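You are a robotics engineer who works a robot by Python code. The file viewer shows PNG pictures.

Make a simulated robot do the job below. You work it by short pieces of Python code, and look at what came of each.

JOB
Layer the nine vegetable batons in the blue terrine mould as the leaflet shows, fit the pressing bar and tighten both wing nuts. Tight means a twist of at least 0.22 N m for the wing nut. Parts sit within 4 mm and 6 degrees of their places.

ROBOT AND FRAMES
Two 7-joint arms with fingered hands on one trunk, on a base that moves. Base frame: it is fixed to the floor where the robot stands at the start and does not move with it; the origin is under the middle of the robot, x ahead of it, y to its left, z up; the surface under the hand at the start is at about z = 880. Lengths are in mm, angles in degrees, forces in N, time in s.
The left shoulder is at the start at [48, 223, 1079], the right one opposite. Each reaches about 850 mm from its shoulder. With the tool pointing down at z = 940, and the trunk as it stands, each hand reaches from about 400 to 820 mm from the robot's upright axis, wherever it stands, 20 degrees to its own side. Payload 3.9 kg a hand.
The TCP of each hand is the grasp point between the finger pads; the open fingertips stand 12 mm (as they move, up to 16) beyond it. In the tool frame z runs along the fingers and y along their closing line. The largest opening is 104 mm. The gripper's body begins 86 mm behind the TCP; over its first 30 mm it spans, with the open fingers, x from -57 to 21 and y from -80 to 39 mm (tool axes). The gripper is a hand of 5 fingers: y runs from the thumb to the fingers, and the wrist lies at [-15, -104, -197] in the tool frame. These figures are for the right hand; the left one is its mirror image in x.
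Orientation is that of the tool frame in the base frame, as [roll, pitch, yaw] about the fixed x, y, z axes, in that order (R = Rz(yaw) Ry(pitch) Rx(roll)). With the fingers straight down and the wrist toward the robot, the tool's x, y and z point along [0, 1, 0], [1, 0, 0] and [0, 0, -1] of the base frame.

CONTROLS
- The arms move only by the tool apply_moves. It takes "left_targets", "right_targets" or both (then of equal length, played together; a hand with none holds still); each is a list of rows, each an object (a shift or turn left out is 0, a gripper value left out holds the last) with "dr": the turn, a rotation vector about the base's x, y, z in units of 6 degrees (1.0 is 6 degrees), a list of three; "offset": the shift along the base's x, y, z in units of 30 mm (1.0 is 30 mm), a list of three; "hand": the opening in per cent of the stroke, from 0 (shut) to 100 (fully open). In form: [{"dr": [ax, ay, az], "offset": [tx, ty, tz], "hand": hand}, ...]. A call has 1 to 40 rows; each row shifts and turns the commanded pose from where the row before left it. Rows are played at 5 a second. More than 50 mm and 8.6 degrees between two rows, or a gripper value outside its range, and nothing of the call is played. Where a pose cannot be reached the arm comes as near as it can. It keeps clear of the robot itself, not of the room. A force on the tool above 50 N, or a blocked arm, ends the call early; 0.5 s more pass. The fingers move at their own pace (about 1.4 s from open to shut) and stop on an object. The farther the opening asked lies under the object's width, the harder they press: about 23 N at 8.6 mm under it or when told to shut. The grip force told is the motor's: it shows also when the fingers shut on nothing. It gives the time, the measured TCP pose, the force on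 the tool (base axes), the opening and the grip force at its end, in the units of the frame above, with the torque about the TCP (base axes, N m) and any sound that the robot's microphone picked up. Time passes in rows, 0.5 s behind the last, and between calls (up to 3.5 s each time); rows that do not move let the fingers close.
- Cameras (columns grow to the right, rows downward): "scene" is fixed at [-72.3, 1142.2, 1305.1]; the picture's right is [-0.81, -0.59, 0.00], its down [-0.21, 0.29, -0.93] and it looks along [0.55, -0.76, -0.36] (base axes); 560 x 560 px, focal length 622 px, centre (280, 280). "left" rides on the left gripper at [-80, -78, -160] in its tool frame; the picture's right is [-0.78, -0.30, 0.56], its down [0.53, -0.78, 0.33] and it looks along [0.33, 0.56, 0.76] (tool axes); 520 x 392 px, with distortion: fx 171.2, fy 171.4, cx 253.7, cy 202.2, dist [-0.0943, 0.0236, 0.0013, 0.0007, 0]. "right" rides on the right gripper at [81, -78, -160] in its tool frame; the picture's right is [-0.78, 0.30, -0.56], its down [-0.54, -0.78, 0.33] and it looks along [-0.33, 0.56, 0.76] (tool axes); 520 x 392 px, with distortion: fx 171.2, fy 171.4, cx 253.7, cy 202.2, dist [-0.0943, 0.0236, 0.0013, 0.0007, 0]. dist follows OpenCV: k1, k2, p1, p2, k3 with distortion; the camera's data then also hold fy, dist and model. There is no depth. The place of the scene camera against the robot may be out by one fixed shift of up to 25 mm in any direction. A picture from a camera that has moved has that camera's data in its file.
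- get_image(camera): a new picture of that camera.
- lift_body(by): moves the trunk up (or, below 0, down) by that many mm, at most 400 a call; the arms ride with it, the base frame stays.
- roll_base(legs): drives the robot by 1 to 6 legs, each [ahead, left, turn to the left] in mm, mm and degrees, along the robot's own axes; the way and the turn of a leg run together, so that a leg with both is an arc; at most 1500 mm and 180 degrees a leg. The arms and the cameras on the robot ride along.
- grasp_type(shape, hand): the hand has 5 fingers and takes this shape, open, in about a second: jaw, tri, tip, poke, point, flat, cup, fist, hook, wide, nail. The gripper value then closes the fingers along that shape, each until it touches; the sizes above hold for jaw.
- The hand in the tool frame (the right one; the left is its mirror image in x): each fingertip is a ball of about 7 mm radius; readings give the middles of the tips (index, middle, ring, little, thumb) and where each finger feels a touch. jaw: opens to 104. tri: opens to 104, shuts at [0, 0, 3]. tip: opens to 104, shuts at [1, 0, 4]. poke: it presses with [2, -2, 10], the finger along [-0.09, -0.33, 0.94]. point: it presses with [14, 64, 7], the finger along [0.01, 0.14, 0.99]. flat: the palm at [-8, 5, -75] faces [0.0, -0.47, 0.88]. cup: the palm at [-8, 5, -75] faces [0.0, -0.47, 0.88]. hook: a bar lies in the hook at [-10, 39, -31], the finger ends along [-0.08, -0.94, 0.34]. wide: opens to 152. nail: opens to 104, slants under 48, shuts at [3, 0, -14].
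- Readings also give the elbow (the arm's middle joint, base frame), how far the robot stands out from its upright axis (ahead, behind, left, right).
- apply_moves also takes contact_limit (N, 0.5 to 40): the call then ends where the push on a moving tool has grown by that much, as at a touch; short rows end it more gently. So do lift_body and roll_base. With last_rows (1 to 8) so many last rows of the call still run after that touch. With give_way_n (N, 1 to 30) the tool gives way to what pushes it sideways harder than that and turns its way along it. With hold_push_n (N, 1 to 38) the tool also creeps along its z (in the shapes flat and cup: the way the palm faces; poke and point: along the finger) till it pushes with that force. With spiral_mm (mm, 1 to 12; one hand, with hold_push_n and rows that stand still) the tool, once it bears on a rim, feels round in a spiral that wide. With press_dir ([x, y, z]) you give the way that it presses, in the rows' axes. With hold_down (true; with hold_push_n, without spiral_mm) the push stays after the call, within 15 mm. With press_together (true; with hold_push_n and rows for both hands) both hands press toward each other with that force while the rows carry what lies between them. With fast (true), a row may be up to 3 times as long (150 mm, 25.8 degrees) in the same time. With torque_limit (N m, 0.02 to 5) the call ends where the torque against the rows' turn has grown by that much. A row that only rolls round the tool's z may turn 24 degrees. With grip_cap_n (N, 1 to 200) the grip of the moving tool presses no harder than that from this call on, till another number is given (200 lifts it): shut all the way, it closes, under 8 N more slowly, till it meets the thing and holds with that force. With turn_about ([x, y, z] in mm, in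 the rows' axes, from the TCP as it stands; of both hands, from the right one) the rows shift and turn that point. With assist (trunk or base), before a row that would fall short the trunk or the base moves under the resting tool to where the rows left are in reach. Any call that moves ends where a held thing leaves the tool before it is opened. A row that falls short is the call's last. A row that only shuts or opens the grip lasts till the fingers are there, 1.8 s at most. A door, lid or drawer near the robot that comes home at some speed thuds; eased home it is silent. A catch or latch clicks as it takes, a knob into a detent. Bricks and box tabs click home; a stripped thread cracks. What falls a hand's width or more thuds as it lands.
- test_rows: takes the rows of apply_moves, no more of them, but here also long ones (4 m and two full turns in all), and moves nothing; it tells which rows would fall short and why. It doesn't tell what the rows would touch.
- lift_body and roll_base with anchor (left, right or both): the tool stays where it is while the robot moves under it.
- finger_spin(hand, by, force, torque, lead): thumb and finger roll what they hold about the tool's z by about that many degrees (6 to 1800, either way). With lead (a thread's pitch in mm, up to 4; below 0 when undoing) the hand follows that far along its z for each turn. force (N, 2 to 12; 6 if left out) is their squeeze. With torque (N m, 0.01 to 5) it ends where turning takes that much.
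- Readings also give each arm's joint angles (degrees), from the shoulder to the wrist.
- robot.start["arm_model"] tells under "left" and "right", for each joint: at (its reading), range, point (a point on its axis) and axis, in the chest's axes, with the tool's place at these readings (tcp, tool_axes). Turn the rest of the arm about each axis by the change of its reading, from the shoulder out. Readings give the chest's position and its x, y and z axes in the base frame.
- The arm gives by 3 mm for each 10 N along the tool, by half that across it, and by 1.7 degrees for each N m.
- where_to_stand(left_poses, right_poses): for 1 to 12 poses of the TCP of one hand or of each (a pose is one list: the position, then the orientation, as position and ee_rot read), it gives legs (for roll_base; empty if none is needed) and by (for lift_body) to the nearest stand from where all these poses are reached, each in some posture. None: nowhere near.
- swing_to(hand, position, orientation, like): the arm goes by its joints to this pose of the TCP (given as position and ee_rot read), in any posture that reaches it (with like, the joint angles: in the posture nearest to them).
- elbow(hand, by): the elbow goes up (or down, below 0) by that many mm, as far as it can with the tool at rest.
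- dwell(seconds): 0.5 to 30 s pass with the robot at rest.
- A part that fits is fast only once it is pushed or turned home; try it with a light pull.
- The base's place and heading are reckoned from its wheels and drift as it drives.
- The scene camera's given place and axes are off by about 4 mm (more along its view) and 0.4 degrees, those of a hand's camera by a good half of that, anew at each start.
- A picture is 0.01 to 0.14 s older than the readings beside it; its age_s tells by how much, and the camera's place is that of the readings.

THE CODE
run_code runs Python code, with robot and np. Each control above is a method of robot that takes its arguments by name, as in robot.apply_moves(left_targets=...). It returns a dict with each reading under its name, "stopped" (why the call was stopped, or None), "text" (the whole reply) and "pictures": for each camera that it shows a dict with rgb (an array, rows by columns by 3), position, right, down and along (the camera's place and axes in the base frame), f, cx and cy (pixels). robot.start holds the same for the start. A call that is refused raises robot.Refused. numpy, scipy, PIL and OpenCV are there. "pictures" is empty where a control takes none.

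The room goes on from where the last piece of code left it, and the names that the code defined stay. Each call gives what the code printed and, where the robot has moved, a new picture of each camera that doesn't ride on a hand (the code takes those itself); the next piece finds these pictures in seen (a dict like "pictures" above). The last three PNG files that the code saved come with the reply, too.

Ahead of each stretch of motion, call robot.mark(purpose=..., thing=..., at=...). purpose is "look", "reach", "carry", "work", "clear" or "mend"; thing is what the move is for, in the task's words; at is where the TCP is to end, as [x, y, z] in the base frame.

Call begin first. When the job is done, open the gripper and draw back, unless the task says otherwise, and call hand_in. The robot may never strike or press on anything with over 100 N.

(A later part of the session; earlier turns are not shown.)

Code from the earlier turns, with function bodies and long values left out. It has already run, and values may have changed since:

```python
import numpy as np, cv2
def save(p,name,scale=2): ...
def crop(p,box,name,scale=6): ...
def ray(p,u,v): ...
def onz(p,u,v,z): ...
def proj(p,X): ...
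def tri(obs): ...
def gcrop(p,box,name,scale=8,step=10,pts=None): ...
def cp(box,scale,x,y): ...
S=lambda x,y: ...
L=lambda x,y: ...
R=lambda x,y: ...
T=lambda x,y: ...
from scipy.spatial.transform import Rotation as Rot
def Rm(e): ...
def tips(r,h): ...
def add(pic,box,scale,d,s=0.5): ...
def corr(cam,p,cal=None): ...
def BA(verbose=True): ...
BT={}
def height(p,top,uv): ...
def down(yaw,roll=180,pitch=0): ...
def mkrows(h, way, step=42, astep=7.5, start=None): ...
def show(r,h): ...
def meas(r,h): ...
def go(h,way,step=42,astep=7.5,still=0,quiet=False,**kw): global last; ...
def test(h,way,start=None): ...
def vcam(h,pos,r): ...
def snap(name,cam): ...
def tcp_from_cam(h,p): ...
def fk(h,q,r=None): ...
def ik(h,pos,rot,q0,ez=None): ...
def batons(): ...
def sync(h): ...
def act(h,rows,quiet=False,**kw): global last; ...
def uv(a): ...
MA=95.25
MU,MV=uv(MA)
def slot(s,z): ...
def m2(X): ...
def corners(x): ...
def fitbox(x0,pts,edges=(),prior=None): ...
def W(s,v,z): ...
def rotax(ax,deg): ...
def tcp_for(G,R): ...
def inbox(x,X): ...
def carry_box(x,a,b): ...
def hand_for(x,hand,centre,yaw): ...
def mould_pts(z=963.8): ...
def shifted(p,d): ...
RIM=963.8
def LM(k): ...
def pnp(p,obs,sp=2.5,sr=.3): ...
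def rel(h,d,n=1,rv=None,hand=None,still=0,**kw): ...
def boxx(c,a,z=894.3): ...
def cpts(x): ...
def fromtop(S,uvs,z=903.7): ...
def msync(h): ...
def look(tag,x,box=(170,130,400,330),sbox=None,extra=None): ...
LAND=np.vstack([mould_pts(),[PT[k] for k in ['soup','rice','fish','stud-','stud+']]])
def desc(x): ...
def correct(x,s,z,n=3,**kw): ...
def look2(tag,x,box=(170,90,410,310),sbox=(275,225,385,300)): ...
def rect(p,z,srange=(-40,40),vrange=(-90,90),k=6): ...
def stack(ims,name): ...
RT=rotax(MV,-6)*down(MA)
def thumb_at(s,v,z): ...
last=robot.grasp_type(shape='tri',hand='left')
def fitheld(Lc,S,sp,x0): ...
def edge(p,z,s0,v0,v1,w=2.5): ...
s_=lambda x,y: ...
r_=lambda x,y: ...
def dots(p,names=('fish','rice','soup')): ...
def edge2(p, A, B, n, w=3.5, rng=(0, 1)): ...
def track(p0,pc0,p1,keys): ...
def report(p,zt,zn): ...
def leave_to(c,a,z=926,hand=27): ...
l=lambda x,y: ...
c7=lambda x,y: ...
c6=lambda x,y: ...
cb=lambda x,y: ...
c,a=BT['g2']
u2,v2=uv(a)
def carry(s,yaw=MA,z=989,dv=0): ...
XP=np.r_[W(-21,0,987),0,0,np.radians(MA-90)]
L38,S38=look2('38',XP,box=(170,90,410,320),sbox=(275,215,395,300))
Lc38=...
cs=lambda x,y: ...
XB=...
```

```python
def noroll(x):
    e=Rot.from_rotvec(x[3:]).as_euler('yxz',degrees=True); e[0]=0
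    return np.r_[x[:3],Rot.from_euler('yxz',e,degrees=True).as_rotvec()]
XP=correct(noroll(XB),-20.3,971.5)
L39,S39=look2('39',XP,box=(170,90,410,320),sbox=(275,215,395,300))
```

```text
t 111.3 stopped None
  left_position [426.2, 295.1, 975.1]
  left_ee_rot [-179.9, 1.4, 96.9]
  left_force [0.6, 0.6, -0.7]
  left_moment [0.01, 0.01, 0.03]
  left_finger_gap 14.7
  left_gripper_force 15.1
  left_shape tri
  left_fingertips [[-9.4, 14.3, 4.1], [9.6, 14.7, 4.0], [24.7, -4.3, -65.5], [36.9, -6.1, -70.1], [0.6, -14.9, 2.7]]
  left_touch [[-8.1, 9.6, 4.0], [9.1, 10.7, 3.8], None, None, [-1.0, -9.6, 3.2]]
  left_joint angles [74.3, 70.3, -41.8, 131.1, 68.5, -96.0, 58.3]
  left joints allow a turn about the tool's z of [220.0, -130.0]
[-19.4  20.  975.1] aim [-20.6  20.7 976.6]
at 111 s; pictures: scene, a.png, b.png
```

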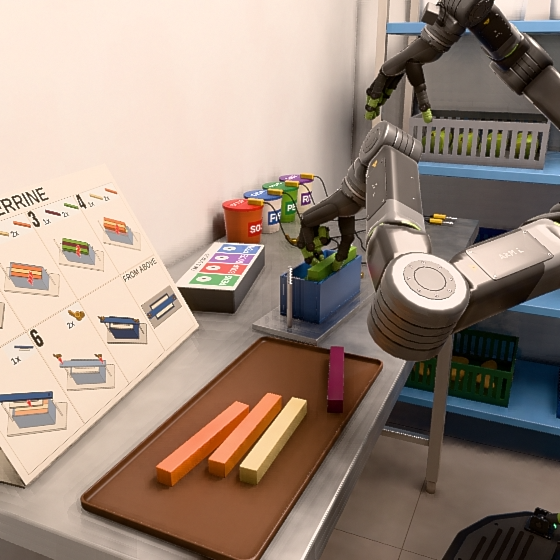

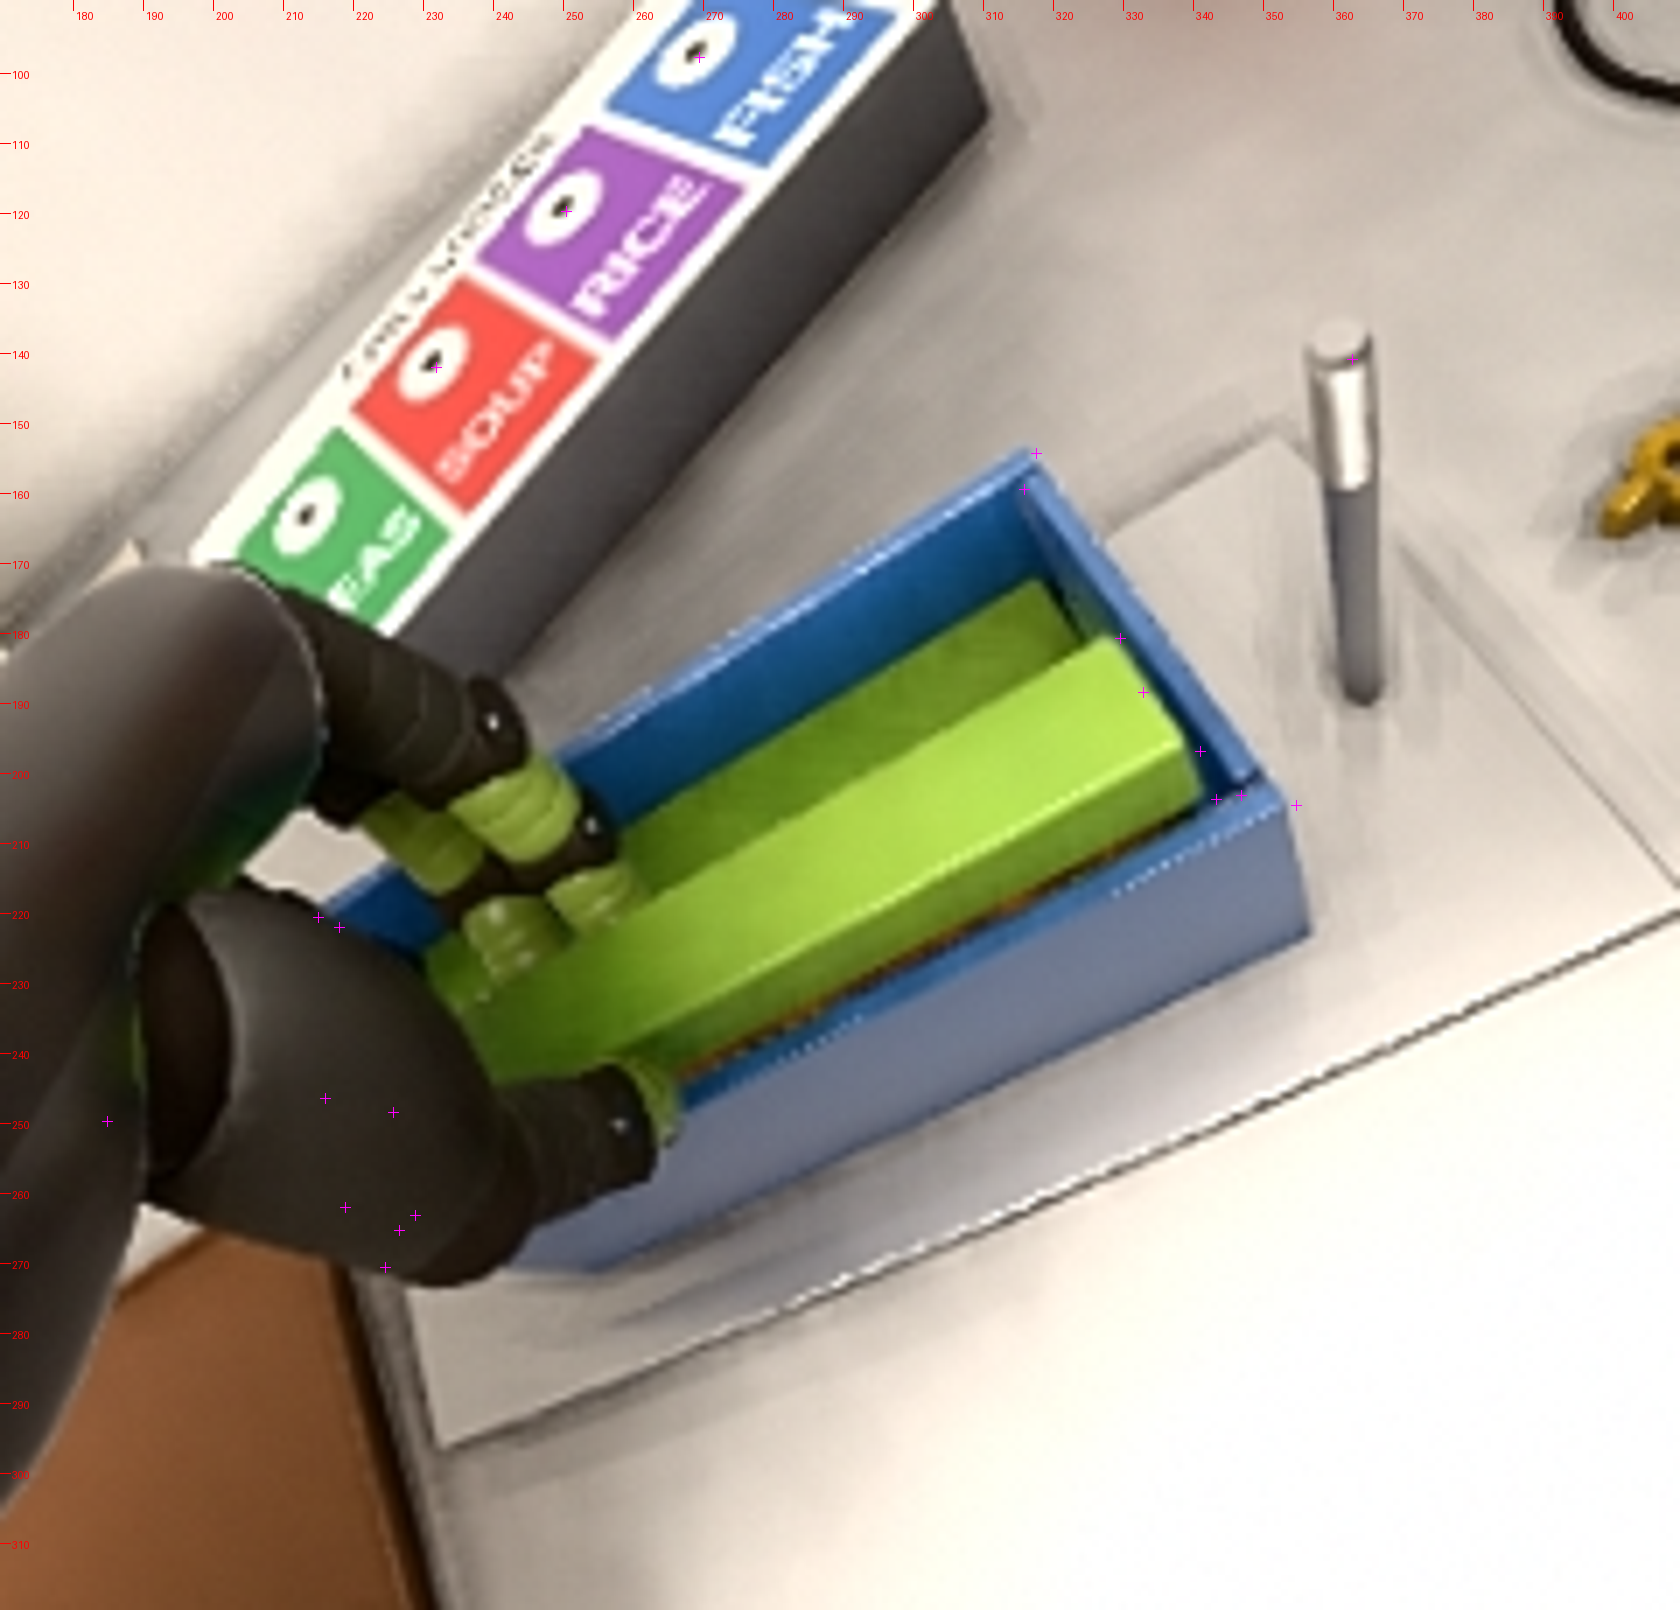

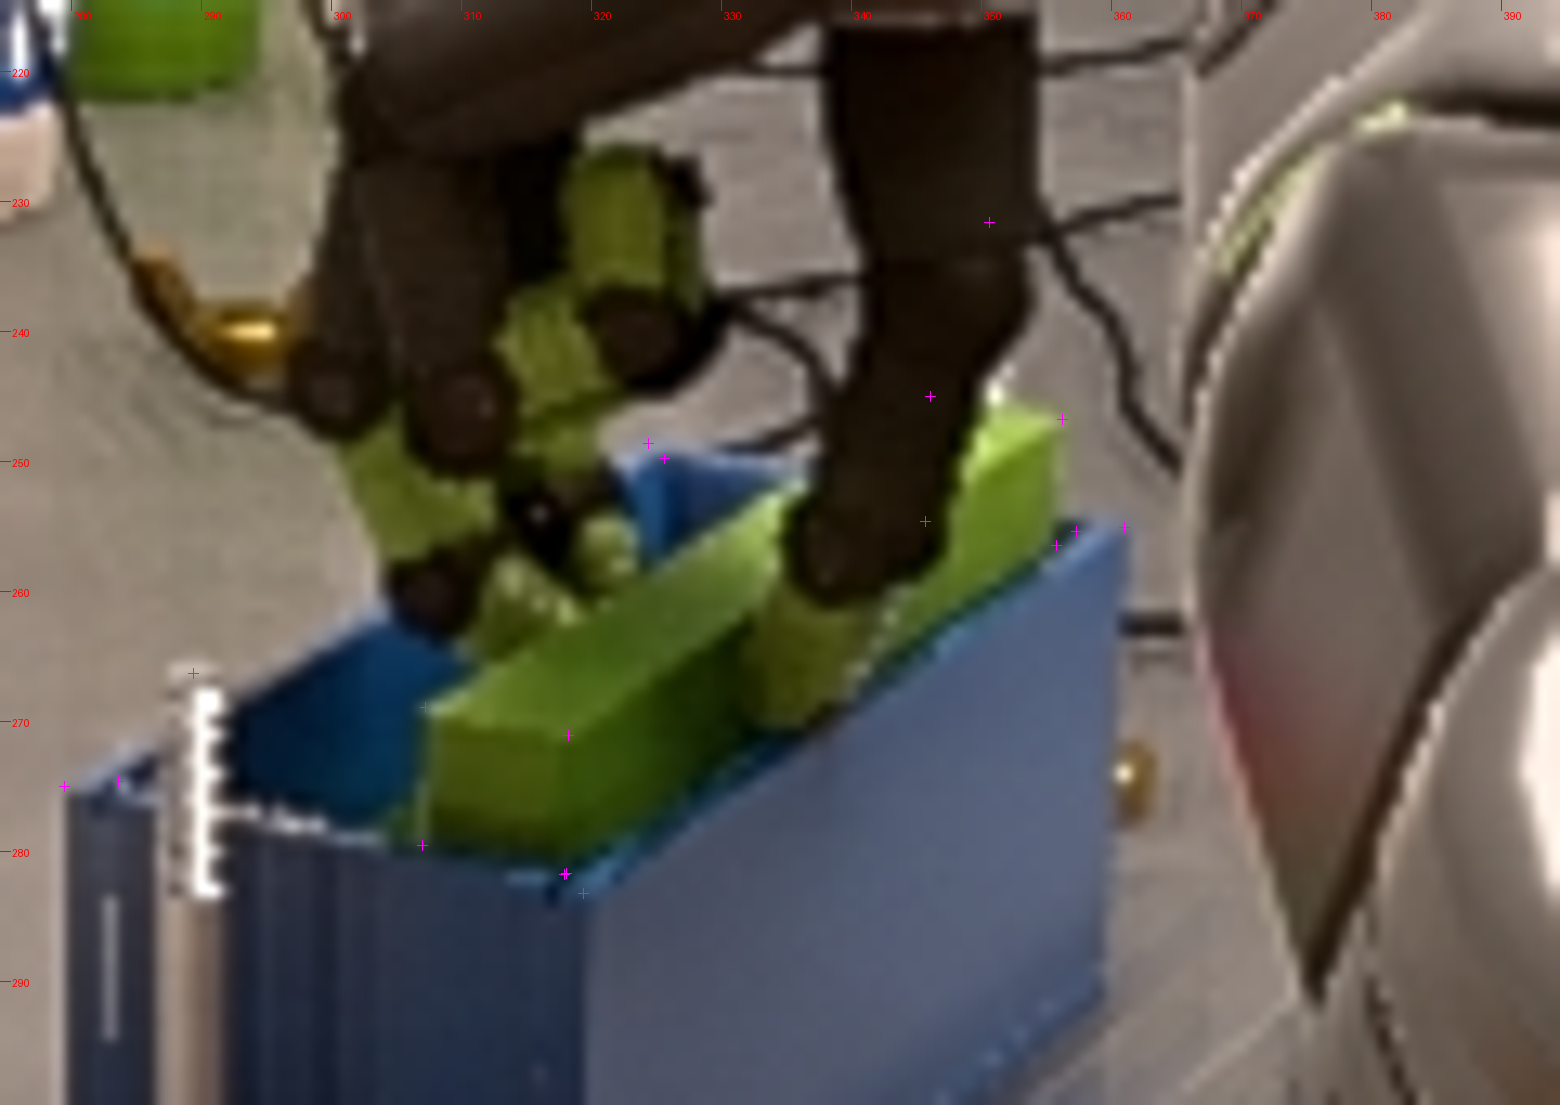

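```python
robot.mark(purpose='clear',thing='green baton',at=last['left_position'])
act('left',[{'hand':30}])
L40=snap('L40','left'); S40=snap('S40','scene'); R40=snap('R40','right')
Lc40=pnp(L40,[((37,-83,RIM),c7(1025,446)),((-37,-83,RIM),c7(1283,800)),((-37,-83,891),c7(1311,934)),((-37,83,891),c7(600,1272)),('stud-',c7(1338,341)),('fish',c7(696,51)),('rice',c7(562,206)),('soup',c7(433,361))])
gcrop(Lc40,(170,120,410,300),'a.png',7)
stack([rect(Lc40,936),rect(R40,936)],'b.png')
```

```text
t 112.8 stopped None
  left_position [426.2, 295.0, 975.4]
  left_ee_rot [-179.9, 1.5, 96.9]
  left_force [0.3, -0.4, -0.3]
  left_mean force [0.05, -0.21, -0.21]
  left_moment [0.0, 0.0, 0.0]
  left_finger_gap 30.3
  left_gripper_force 0.0
  left_shape tri
  left_fingertips [[-9.2, 22.5, 4.5], [9.2, 23.3, 3.9], [24.5, -7.7, -58.1], [35.3, -7.6, -63.0], [-0.5, -24.3, 2.8]]
  left_joint angles [74.3, 70.3, -41.8, 131.1, 68.6, -96.1, 58.3]
  left joints allow a turn about the tool's z of [220.0, -130.0]
pnp [-1.3 -1.9 -2.3] [0.4 0.  0.1] res [ 0.2 -0.1  0.2 -0.4  0.2 -0.6 -1.1 -0.   0.2  0.9 -0.1  0.  -0.   0.1
 -0.1  0.3]
at 113 s; pictures: scene, a.png, b.png
```

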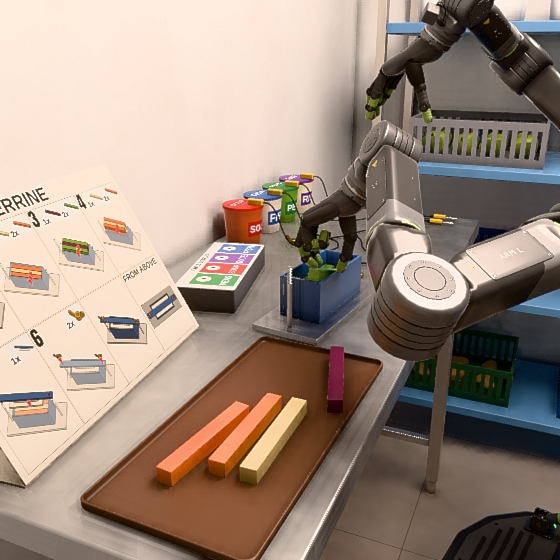

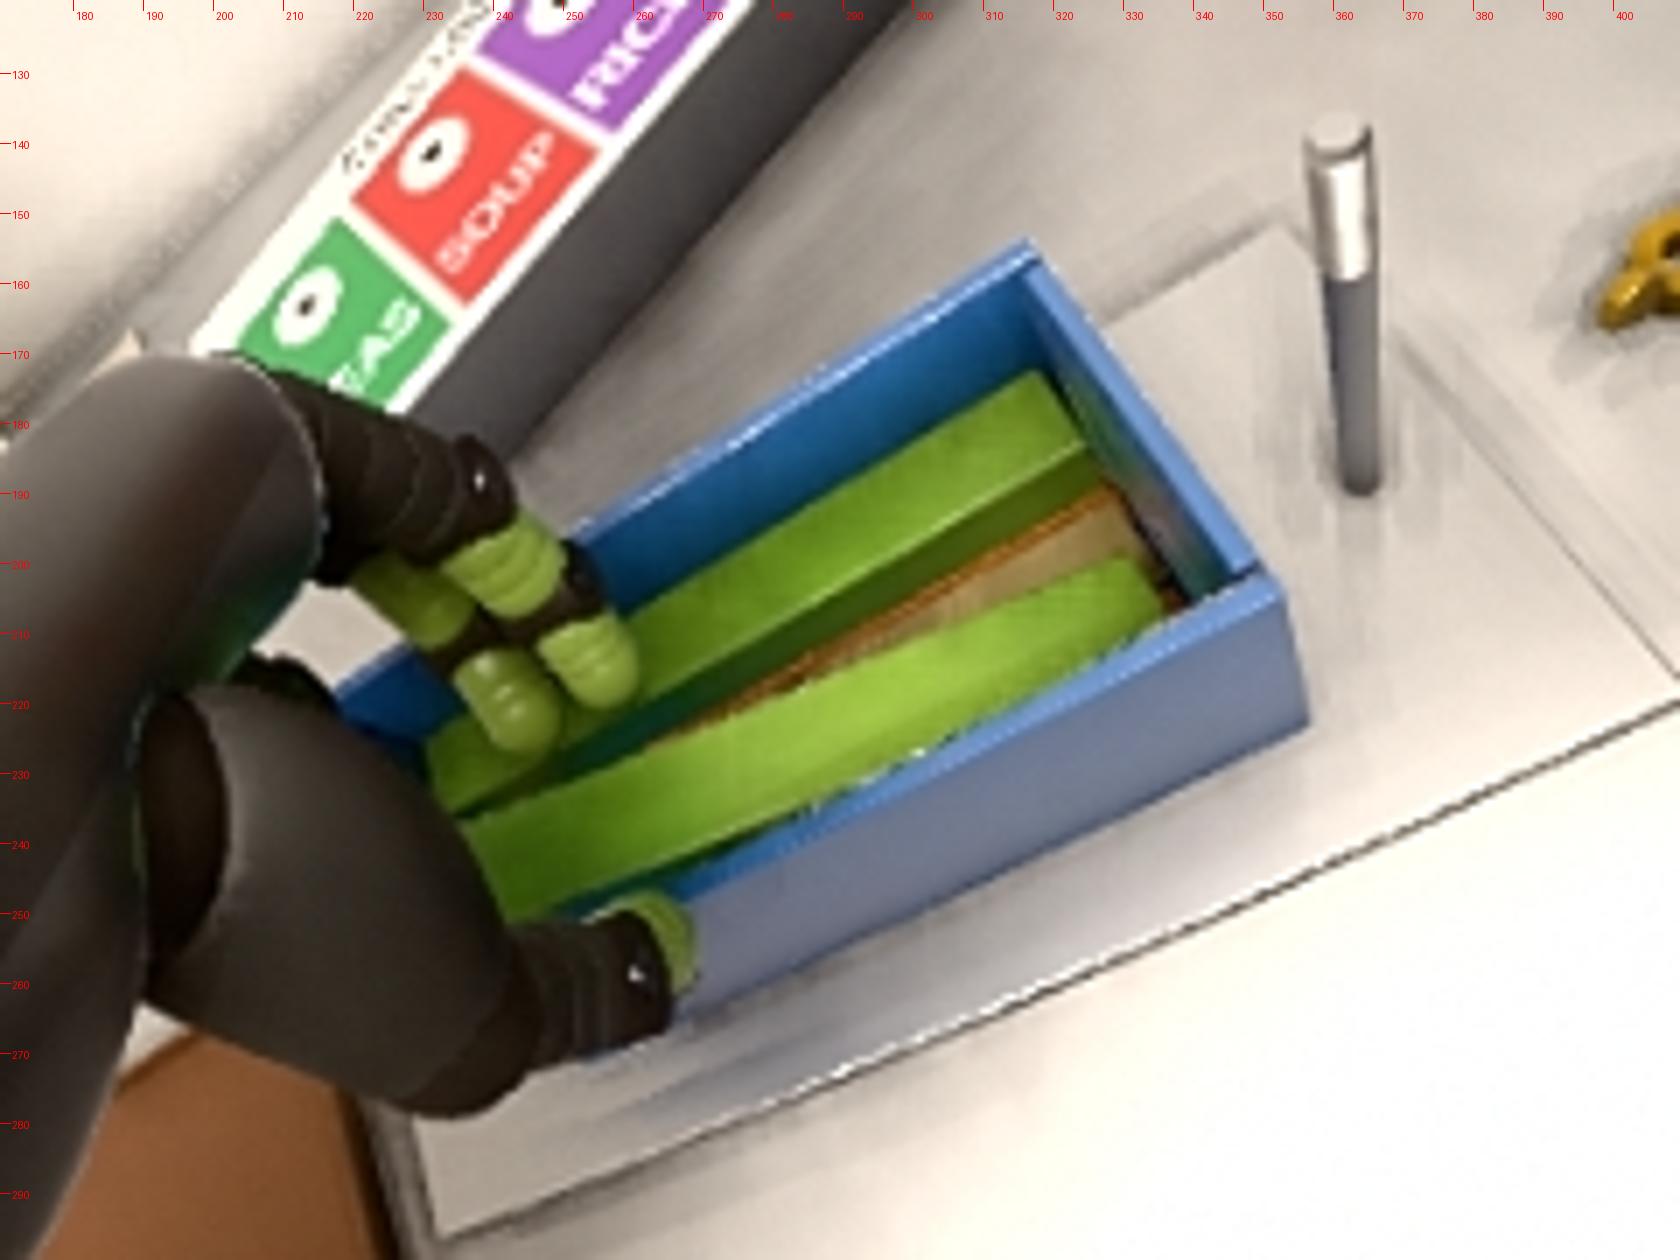

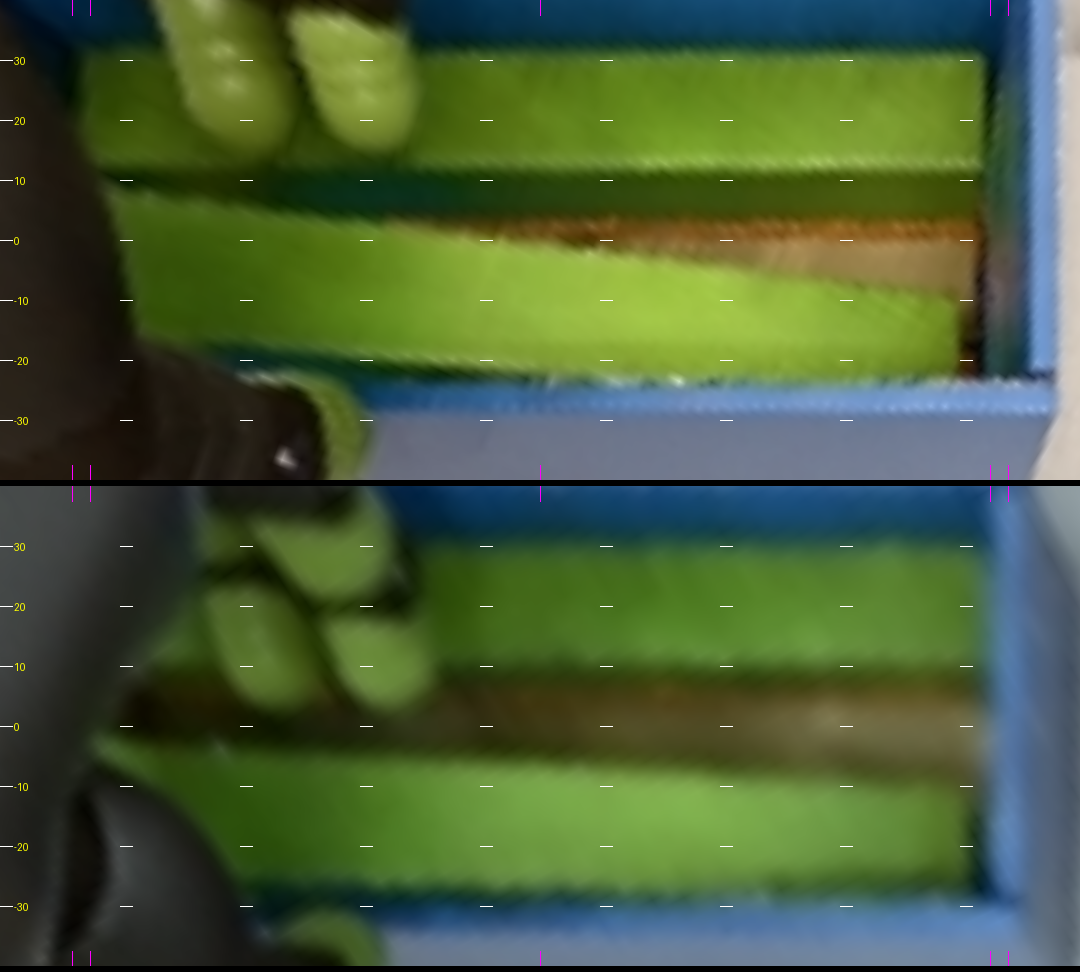

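```python
gcrop(S40,(275,225,375,300),'a.png',15,pts=LAND)
u=proj(R40,W(0,0,960))[0].astype(int); gcrop(R40,(20,140,160,250),'b.png',10,pts=LAND)
```

```text
at 113 s; pictures: a.png, b.png
```

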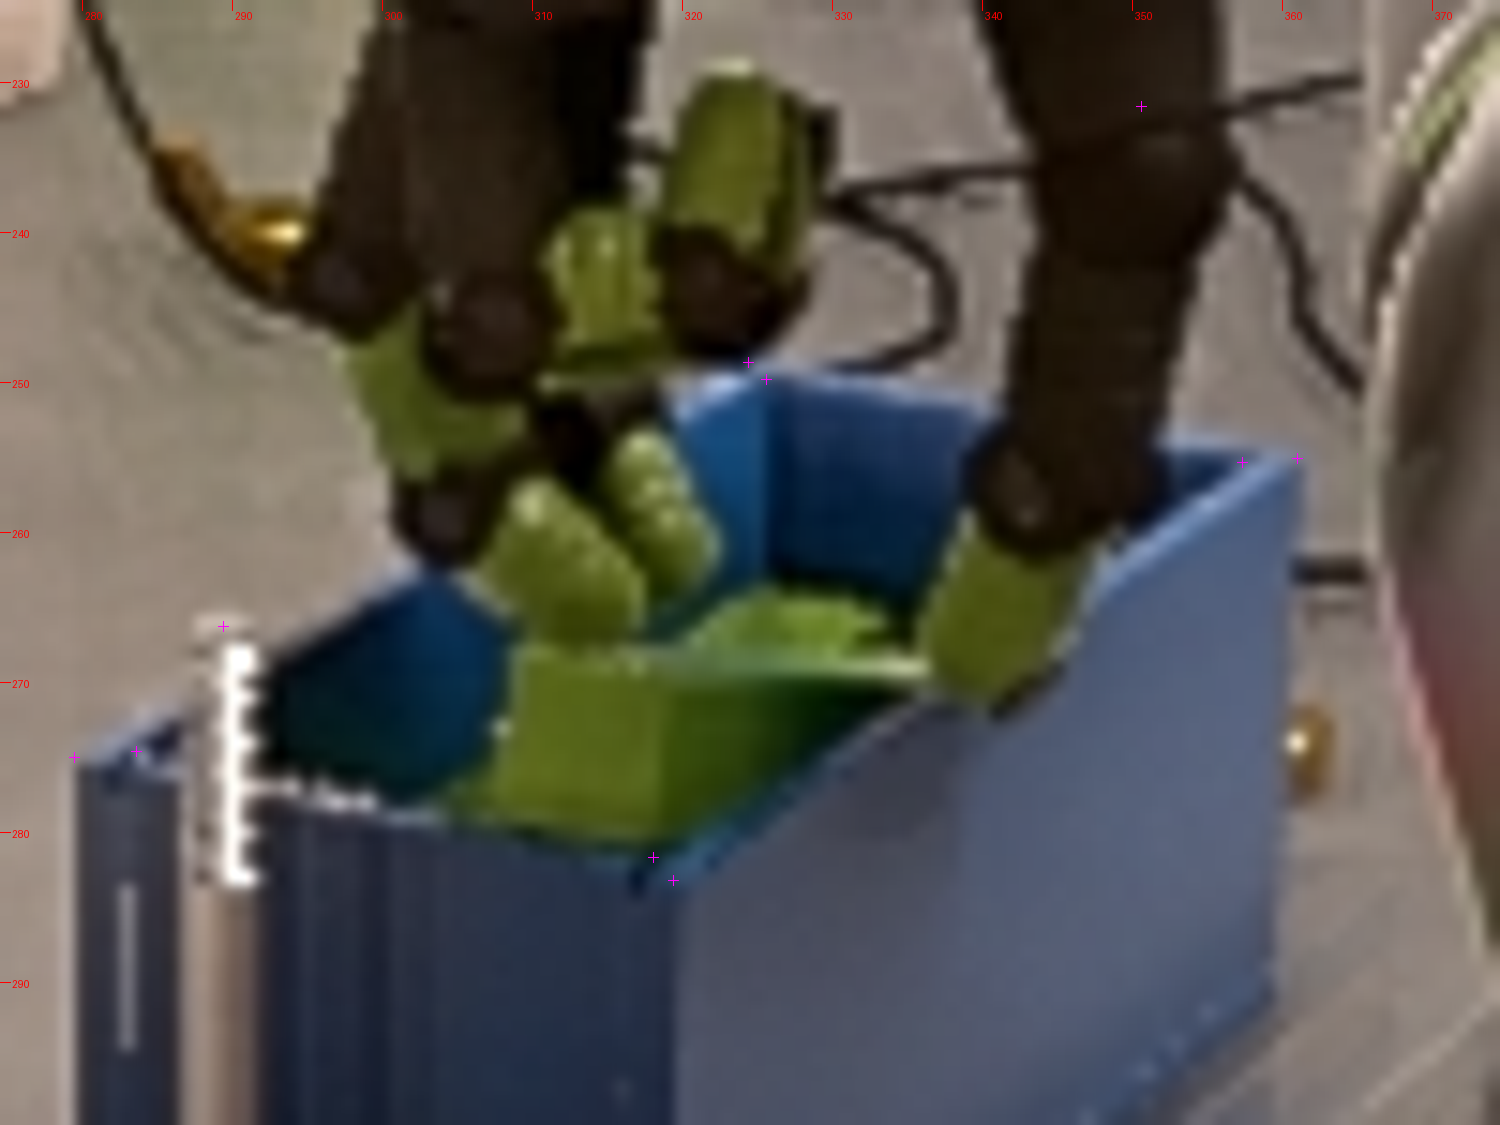

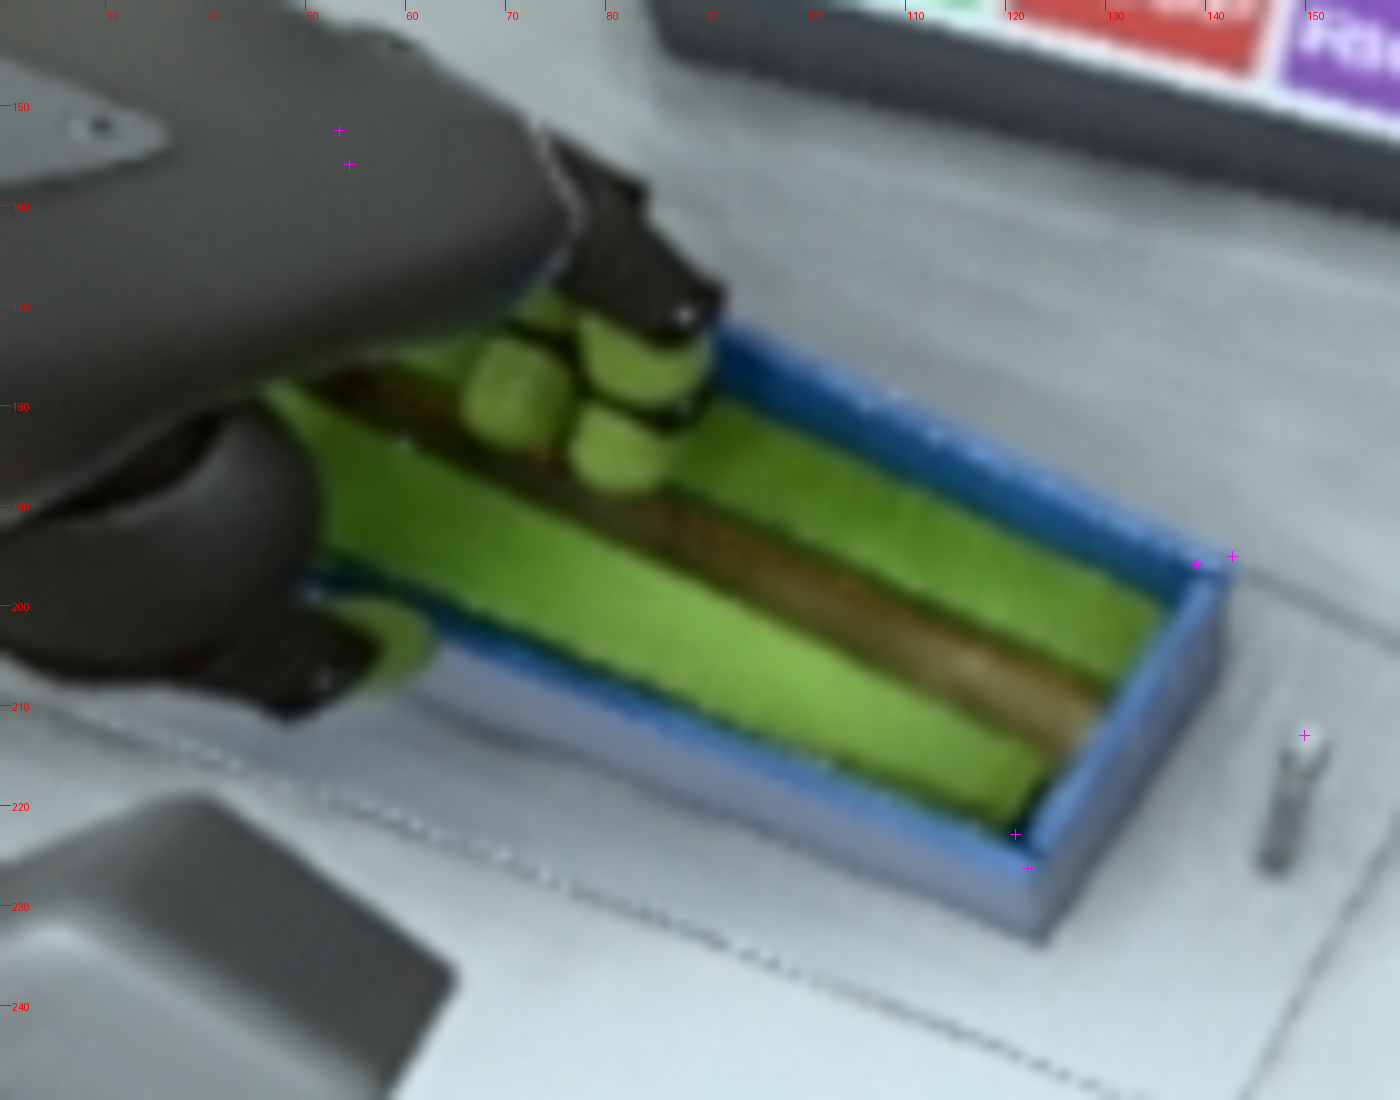

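```python
cl=lambda x,y: cp((170,120),7,x,y); cs=lambda x,y: cp((275,225),15,x,y); cr=lambda x,y: cp((20,140),10,x,y)
x0=np.r_[W(-21,3,949),(Rot.from_euler('z',MA-90,degrees=True)*Rot.from_euler('x',17,degrees=True)).as_rotvec()]
XB=fitbox(x0,[(Lc40,(1,-1,1),cl(1125,553)),(S40,(1,1,1),cs(510,648)),(S40,(-1,1,1),cs(667,675)),(R40,(1,-1,1),cr(1047,762))],[(Lc40,(1,1,1),(1,-1,1),cl(465,822)),(Lc40,(1,1,1),(1,-1,1),cl(800,692)),(Lc40,(-1,1,1),(-1,-1,1),cl(560,903)),(Lc40,(-1,1,1),(-1,-1,1),cl(730,838)),(S40,(-1,1,1),(-1,1,-1),cs(660,820))])
desc(XB); print({k:np.round(m2(v),1) for k,v in corners(XB).items()})
msync('left')
way=[(meas(last,'left')[0]+[0,0,22],None,None,22),(thumb_at(-20,62,1000),RT,100,14),(thumb_at(-20,56,946),RT)]
print(test('left',way))
```

```text
res [ 0.5  0.3 -0.3  0.2  0.4 -0.2 -0.2 -0.7 -0.2  0.4 -0.1  0.1 -0.3]
s,v,z [-20.8   4.4 950.3] roll,pitch,yaw err [ 2.9 18.3  0.6]
{(-1, -1, -1): array([-30.6, -64.3, 918.5]), (-1, -1, 1): array([-29.6, -70. , 936. ]), (-1, 1, -1): array([-32.1,  78.2, 965.5]), (-1, 1, 1): array([-31.1,  72.4, 983. ]), (1, -1, -1): array([-10.6, -63.7, 917.6]), (1, -1, 1): array([ -9.6, -69.5, 935. ]), (1, 1, -1): array([-12.1,  78.7, 964.6]), (1, 1, 1): array([-11.1,  73. , 982. ])}
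every row is in reach
left fingertips at the last pose, as now bent (base frame): [[504.0, 328.0, 953.0], [504.0, 346.0, 954.0], [466.0, 358.0, 1012.0], [463.0, 369.0, 1018.0], [458.0, 333.0, 950.0]]
at 113 s; pictures: scene
```

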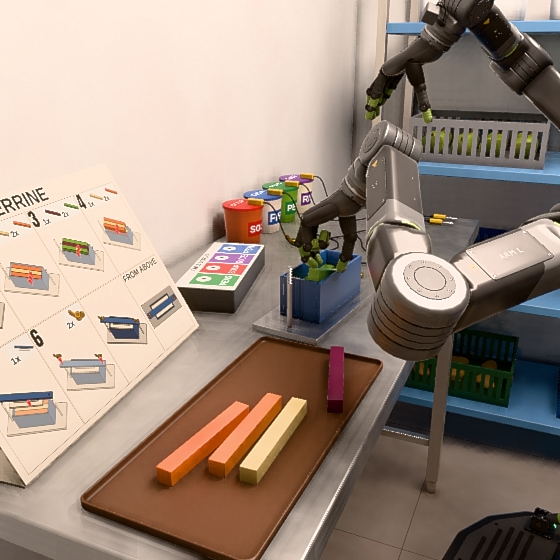

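```python
robot.mark(purpose='mend',thing='green baton',at=thumb_at(-20,73,978).tolist())
p0=msync('left')[0]
go('left',[(p0+[0,0,24],None,None,24),(thumb_at(-21,70,1003),RT,100,20),(thumb_at(-21,89,994),RT,100,22),(thumb_at(-21,88,979),RT,100,15)],still=1)
print([m2(t) for t in tips(last,'left')])
S41=snap('S41','scene'); L41=snap('L41','left')
gcrop(S41,(255,215,375,310),'a.png',12,pts=np.vstack([LAND,tips(last,'left')])); gcrop(L41,(170,130,420,330),'b.png',6,pts=np.vstack([LAND,cpts(XB)]))
```

```text
t 114.9 stopped None
  left_position [477.8, 368.1, 987.4]
  left_ee_rot [174.1, -0.3, 95.1]
  left_force [-0.6, -0.7, 0.1]
  left_moment [-0.01, -0.01, -0.02]
  left_finger_gap 98.2
  left_gripper_force 0.0
  left_shape tri
  left_fingertips [[-9.3, 58.5, 2.8], [7.9, 58.9, 3.6], [24.5, -6.4, -54.9], [36.2, -8.3, -63.1], [0.2, -59.7, 1.8]]
  left_joint angles [69.9, 76.7, -39.6, 120.0, 66.0, -82.3, 42.6]
  left joints allow a turn about the tool's z of [200.0, -140.0]
  rows 9 cmd [476.7 367.8 986.6] err [1.1 0.3 0.8]
[array([ 97.2,  78.5, 990.6]), array([ 97.7,  95.7, 989.9]), array([  26.8,  112.2, 1041.5]), array([  24.1,  123.8, 1049.5]), array([-20.5,  88.3, 979.5])]
at 115 s; pictures: scene, a.png, b.png
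```

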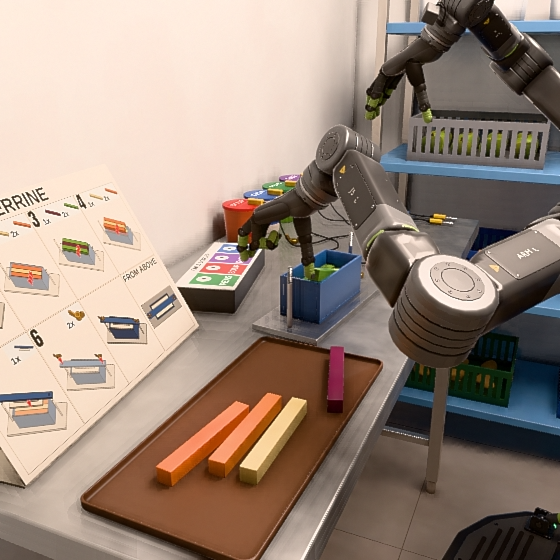

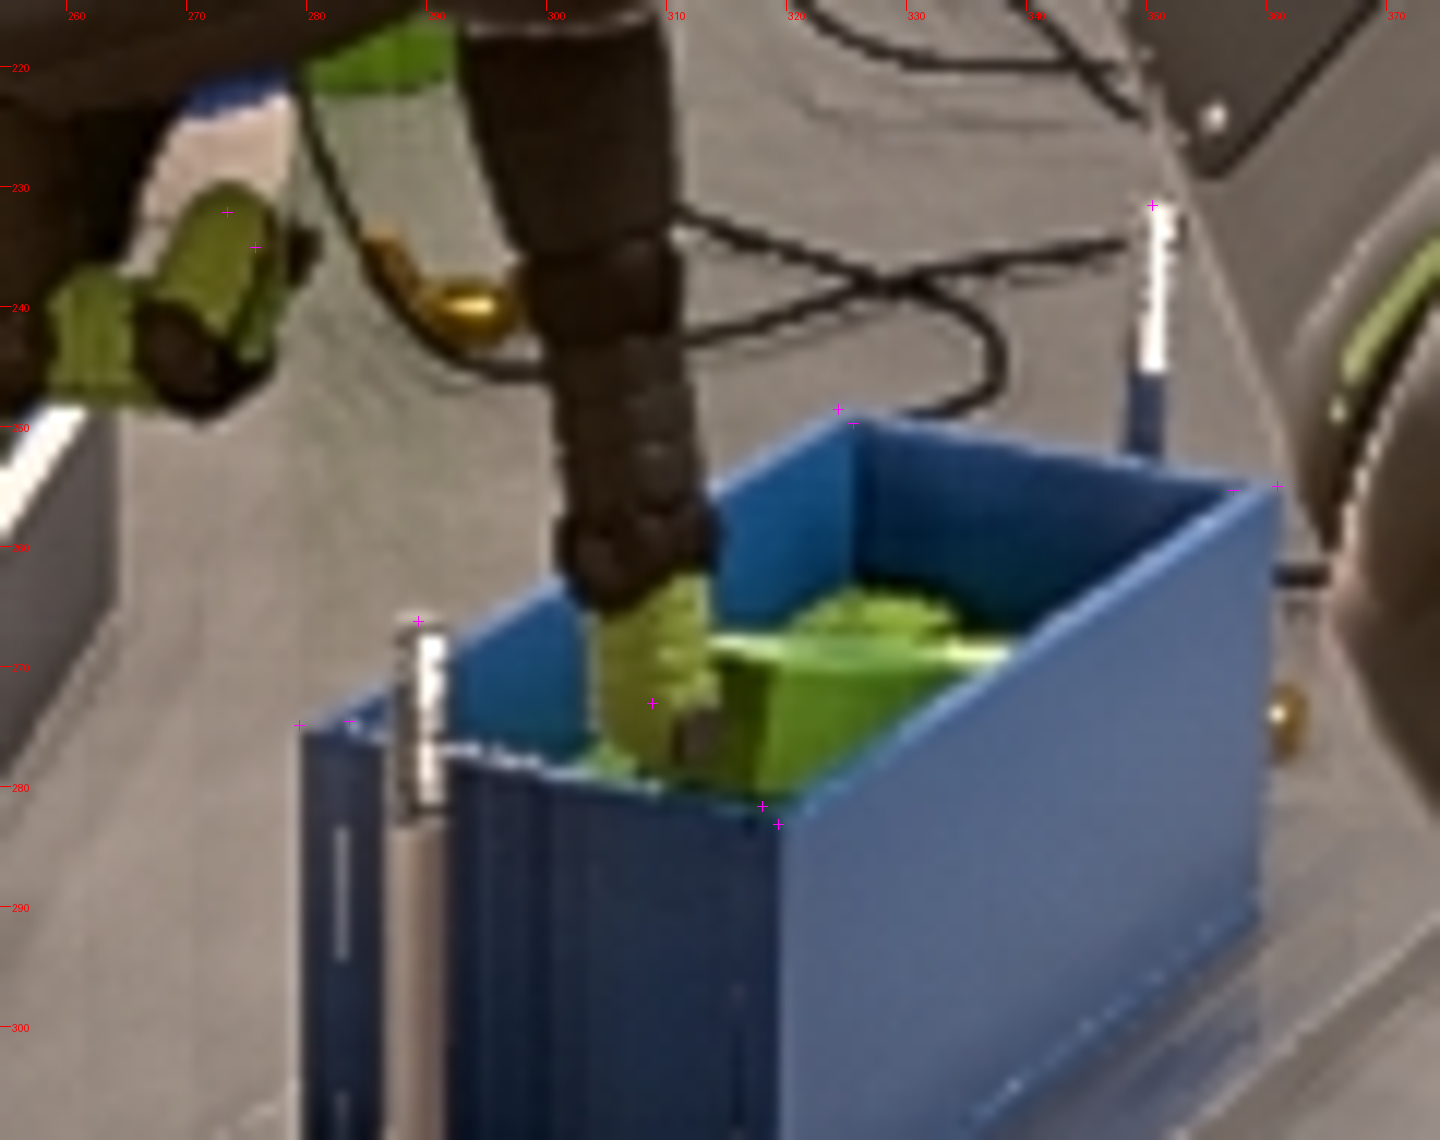

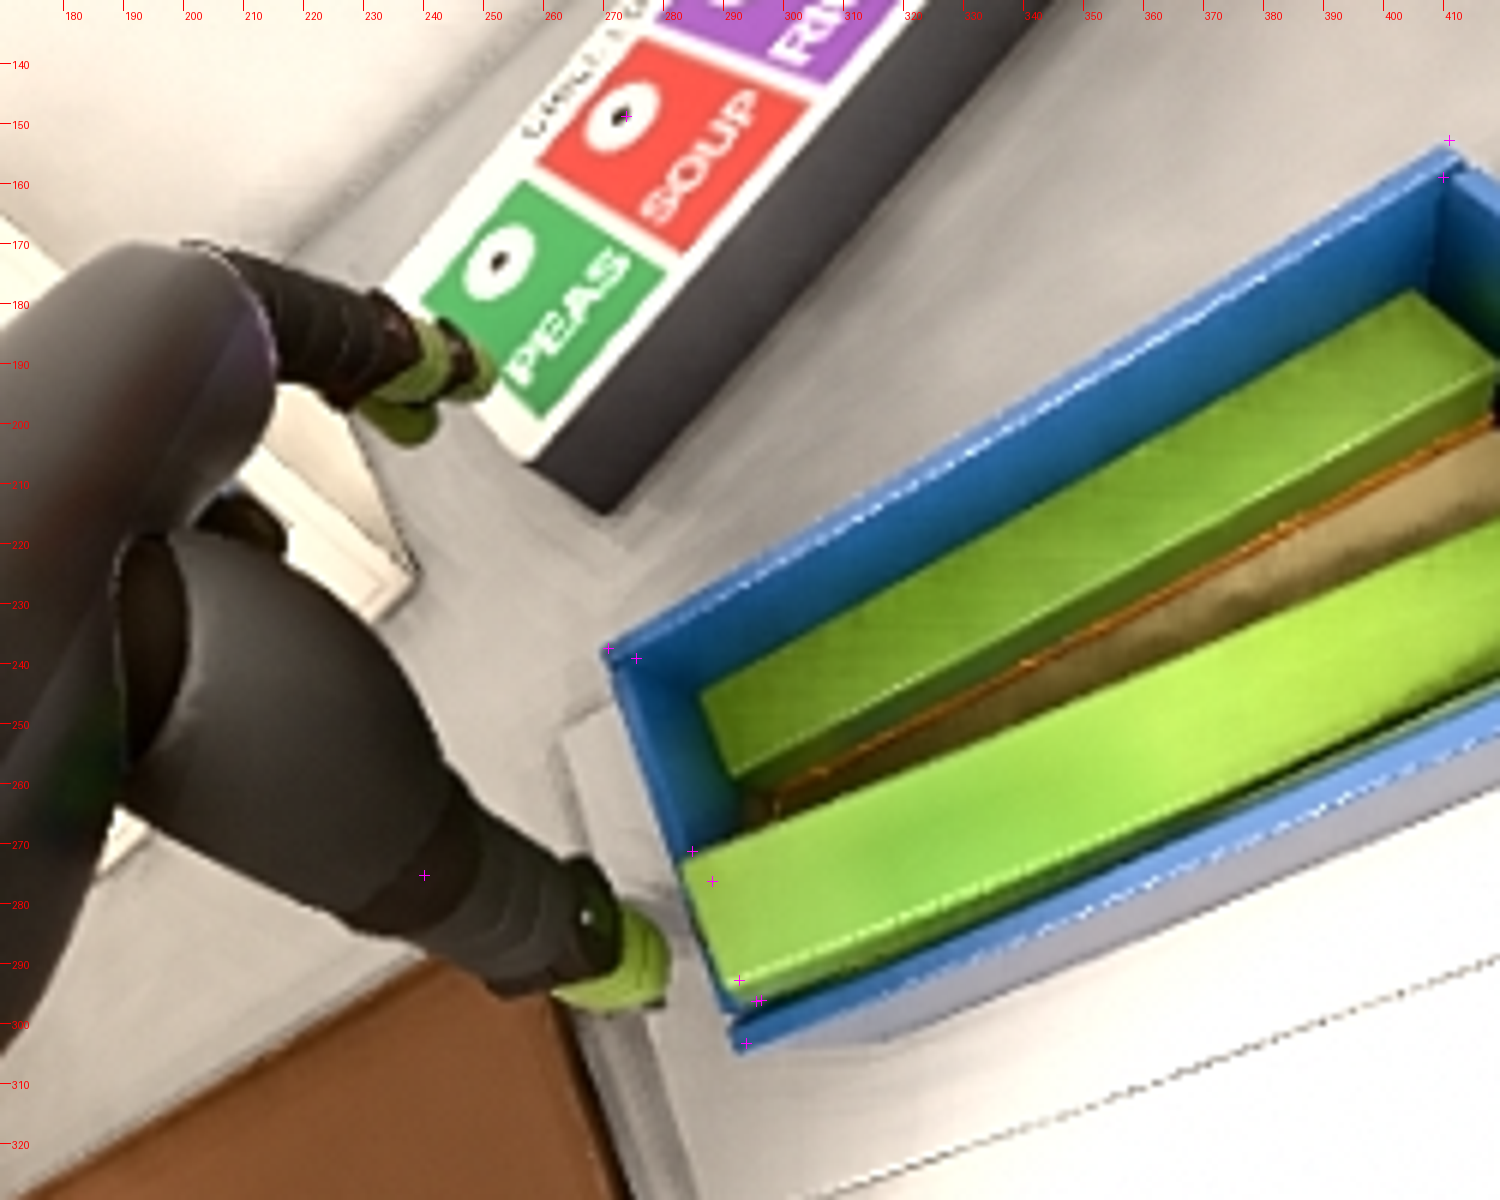

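```python
act('left',[{'offset':((-4*MV+[0,0,-0.3])/30).tolist()}]*4,contact_limit=3)
print([m2(t) for t in tips(last,'left')][4])
S42=snap('S42','scene'); L42=snap('L42','left'); R42=snap('R42','right')
gcrop(S42,(255,215,375,310),'a.png',10,pts=np.vstack([LAND,tips(last,'left')])); gcrop(L42,(220,110,480,330),'b.png',6,pts=LAND); gcrop(R42,(20,140,160,250),'c.png',9,pts=LAND)
```

```text
t 116.1 stopped None
  left_position [478.3, 352.2, 987.2]
  left_ee_rot [174.0, -0.2, 95.2]
  left_force [0.2, -0.6, -0.1]
  left_moment [0.0, 0.0, 0.02]
  left_finger_gap 98.2
  left_gripper_force 0.1
  left_shape tri
  left_fingertips [[-9.3, 58.5, 2.8], [7.9, 58.9, 3.6], [24.5, -6.4, -54.9], [36.2, -8.3, -63.1], [0.2, -59.7, 1.8]]
  left_joint angles [70.8, 74.0, -39.9, 121.4, 64.4, -85.0, 45.0]
  left joints allow a turn about the tool's z of [200.0, -140.0]
[-21.4  72.3 979.2]
at 116 s; pictures: scene, a.png, b.png, c.png
```

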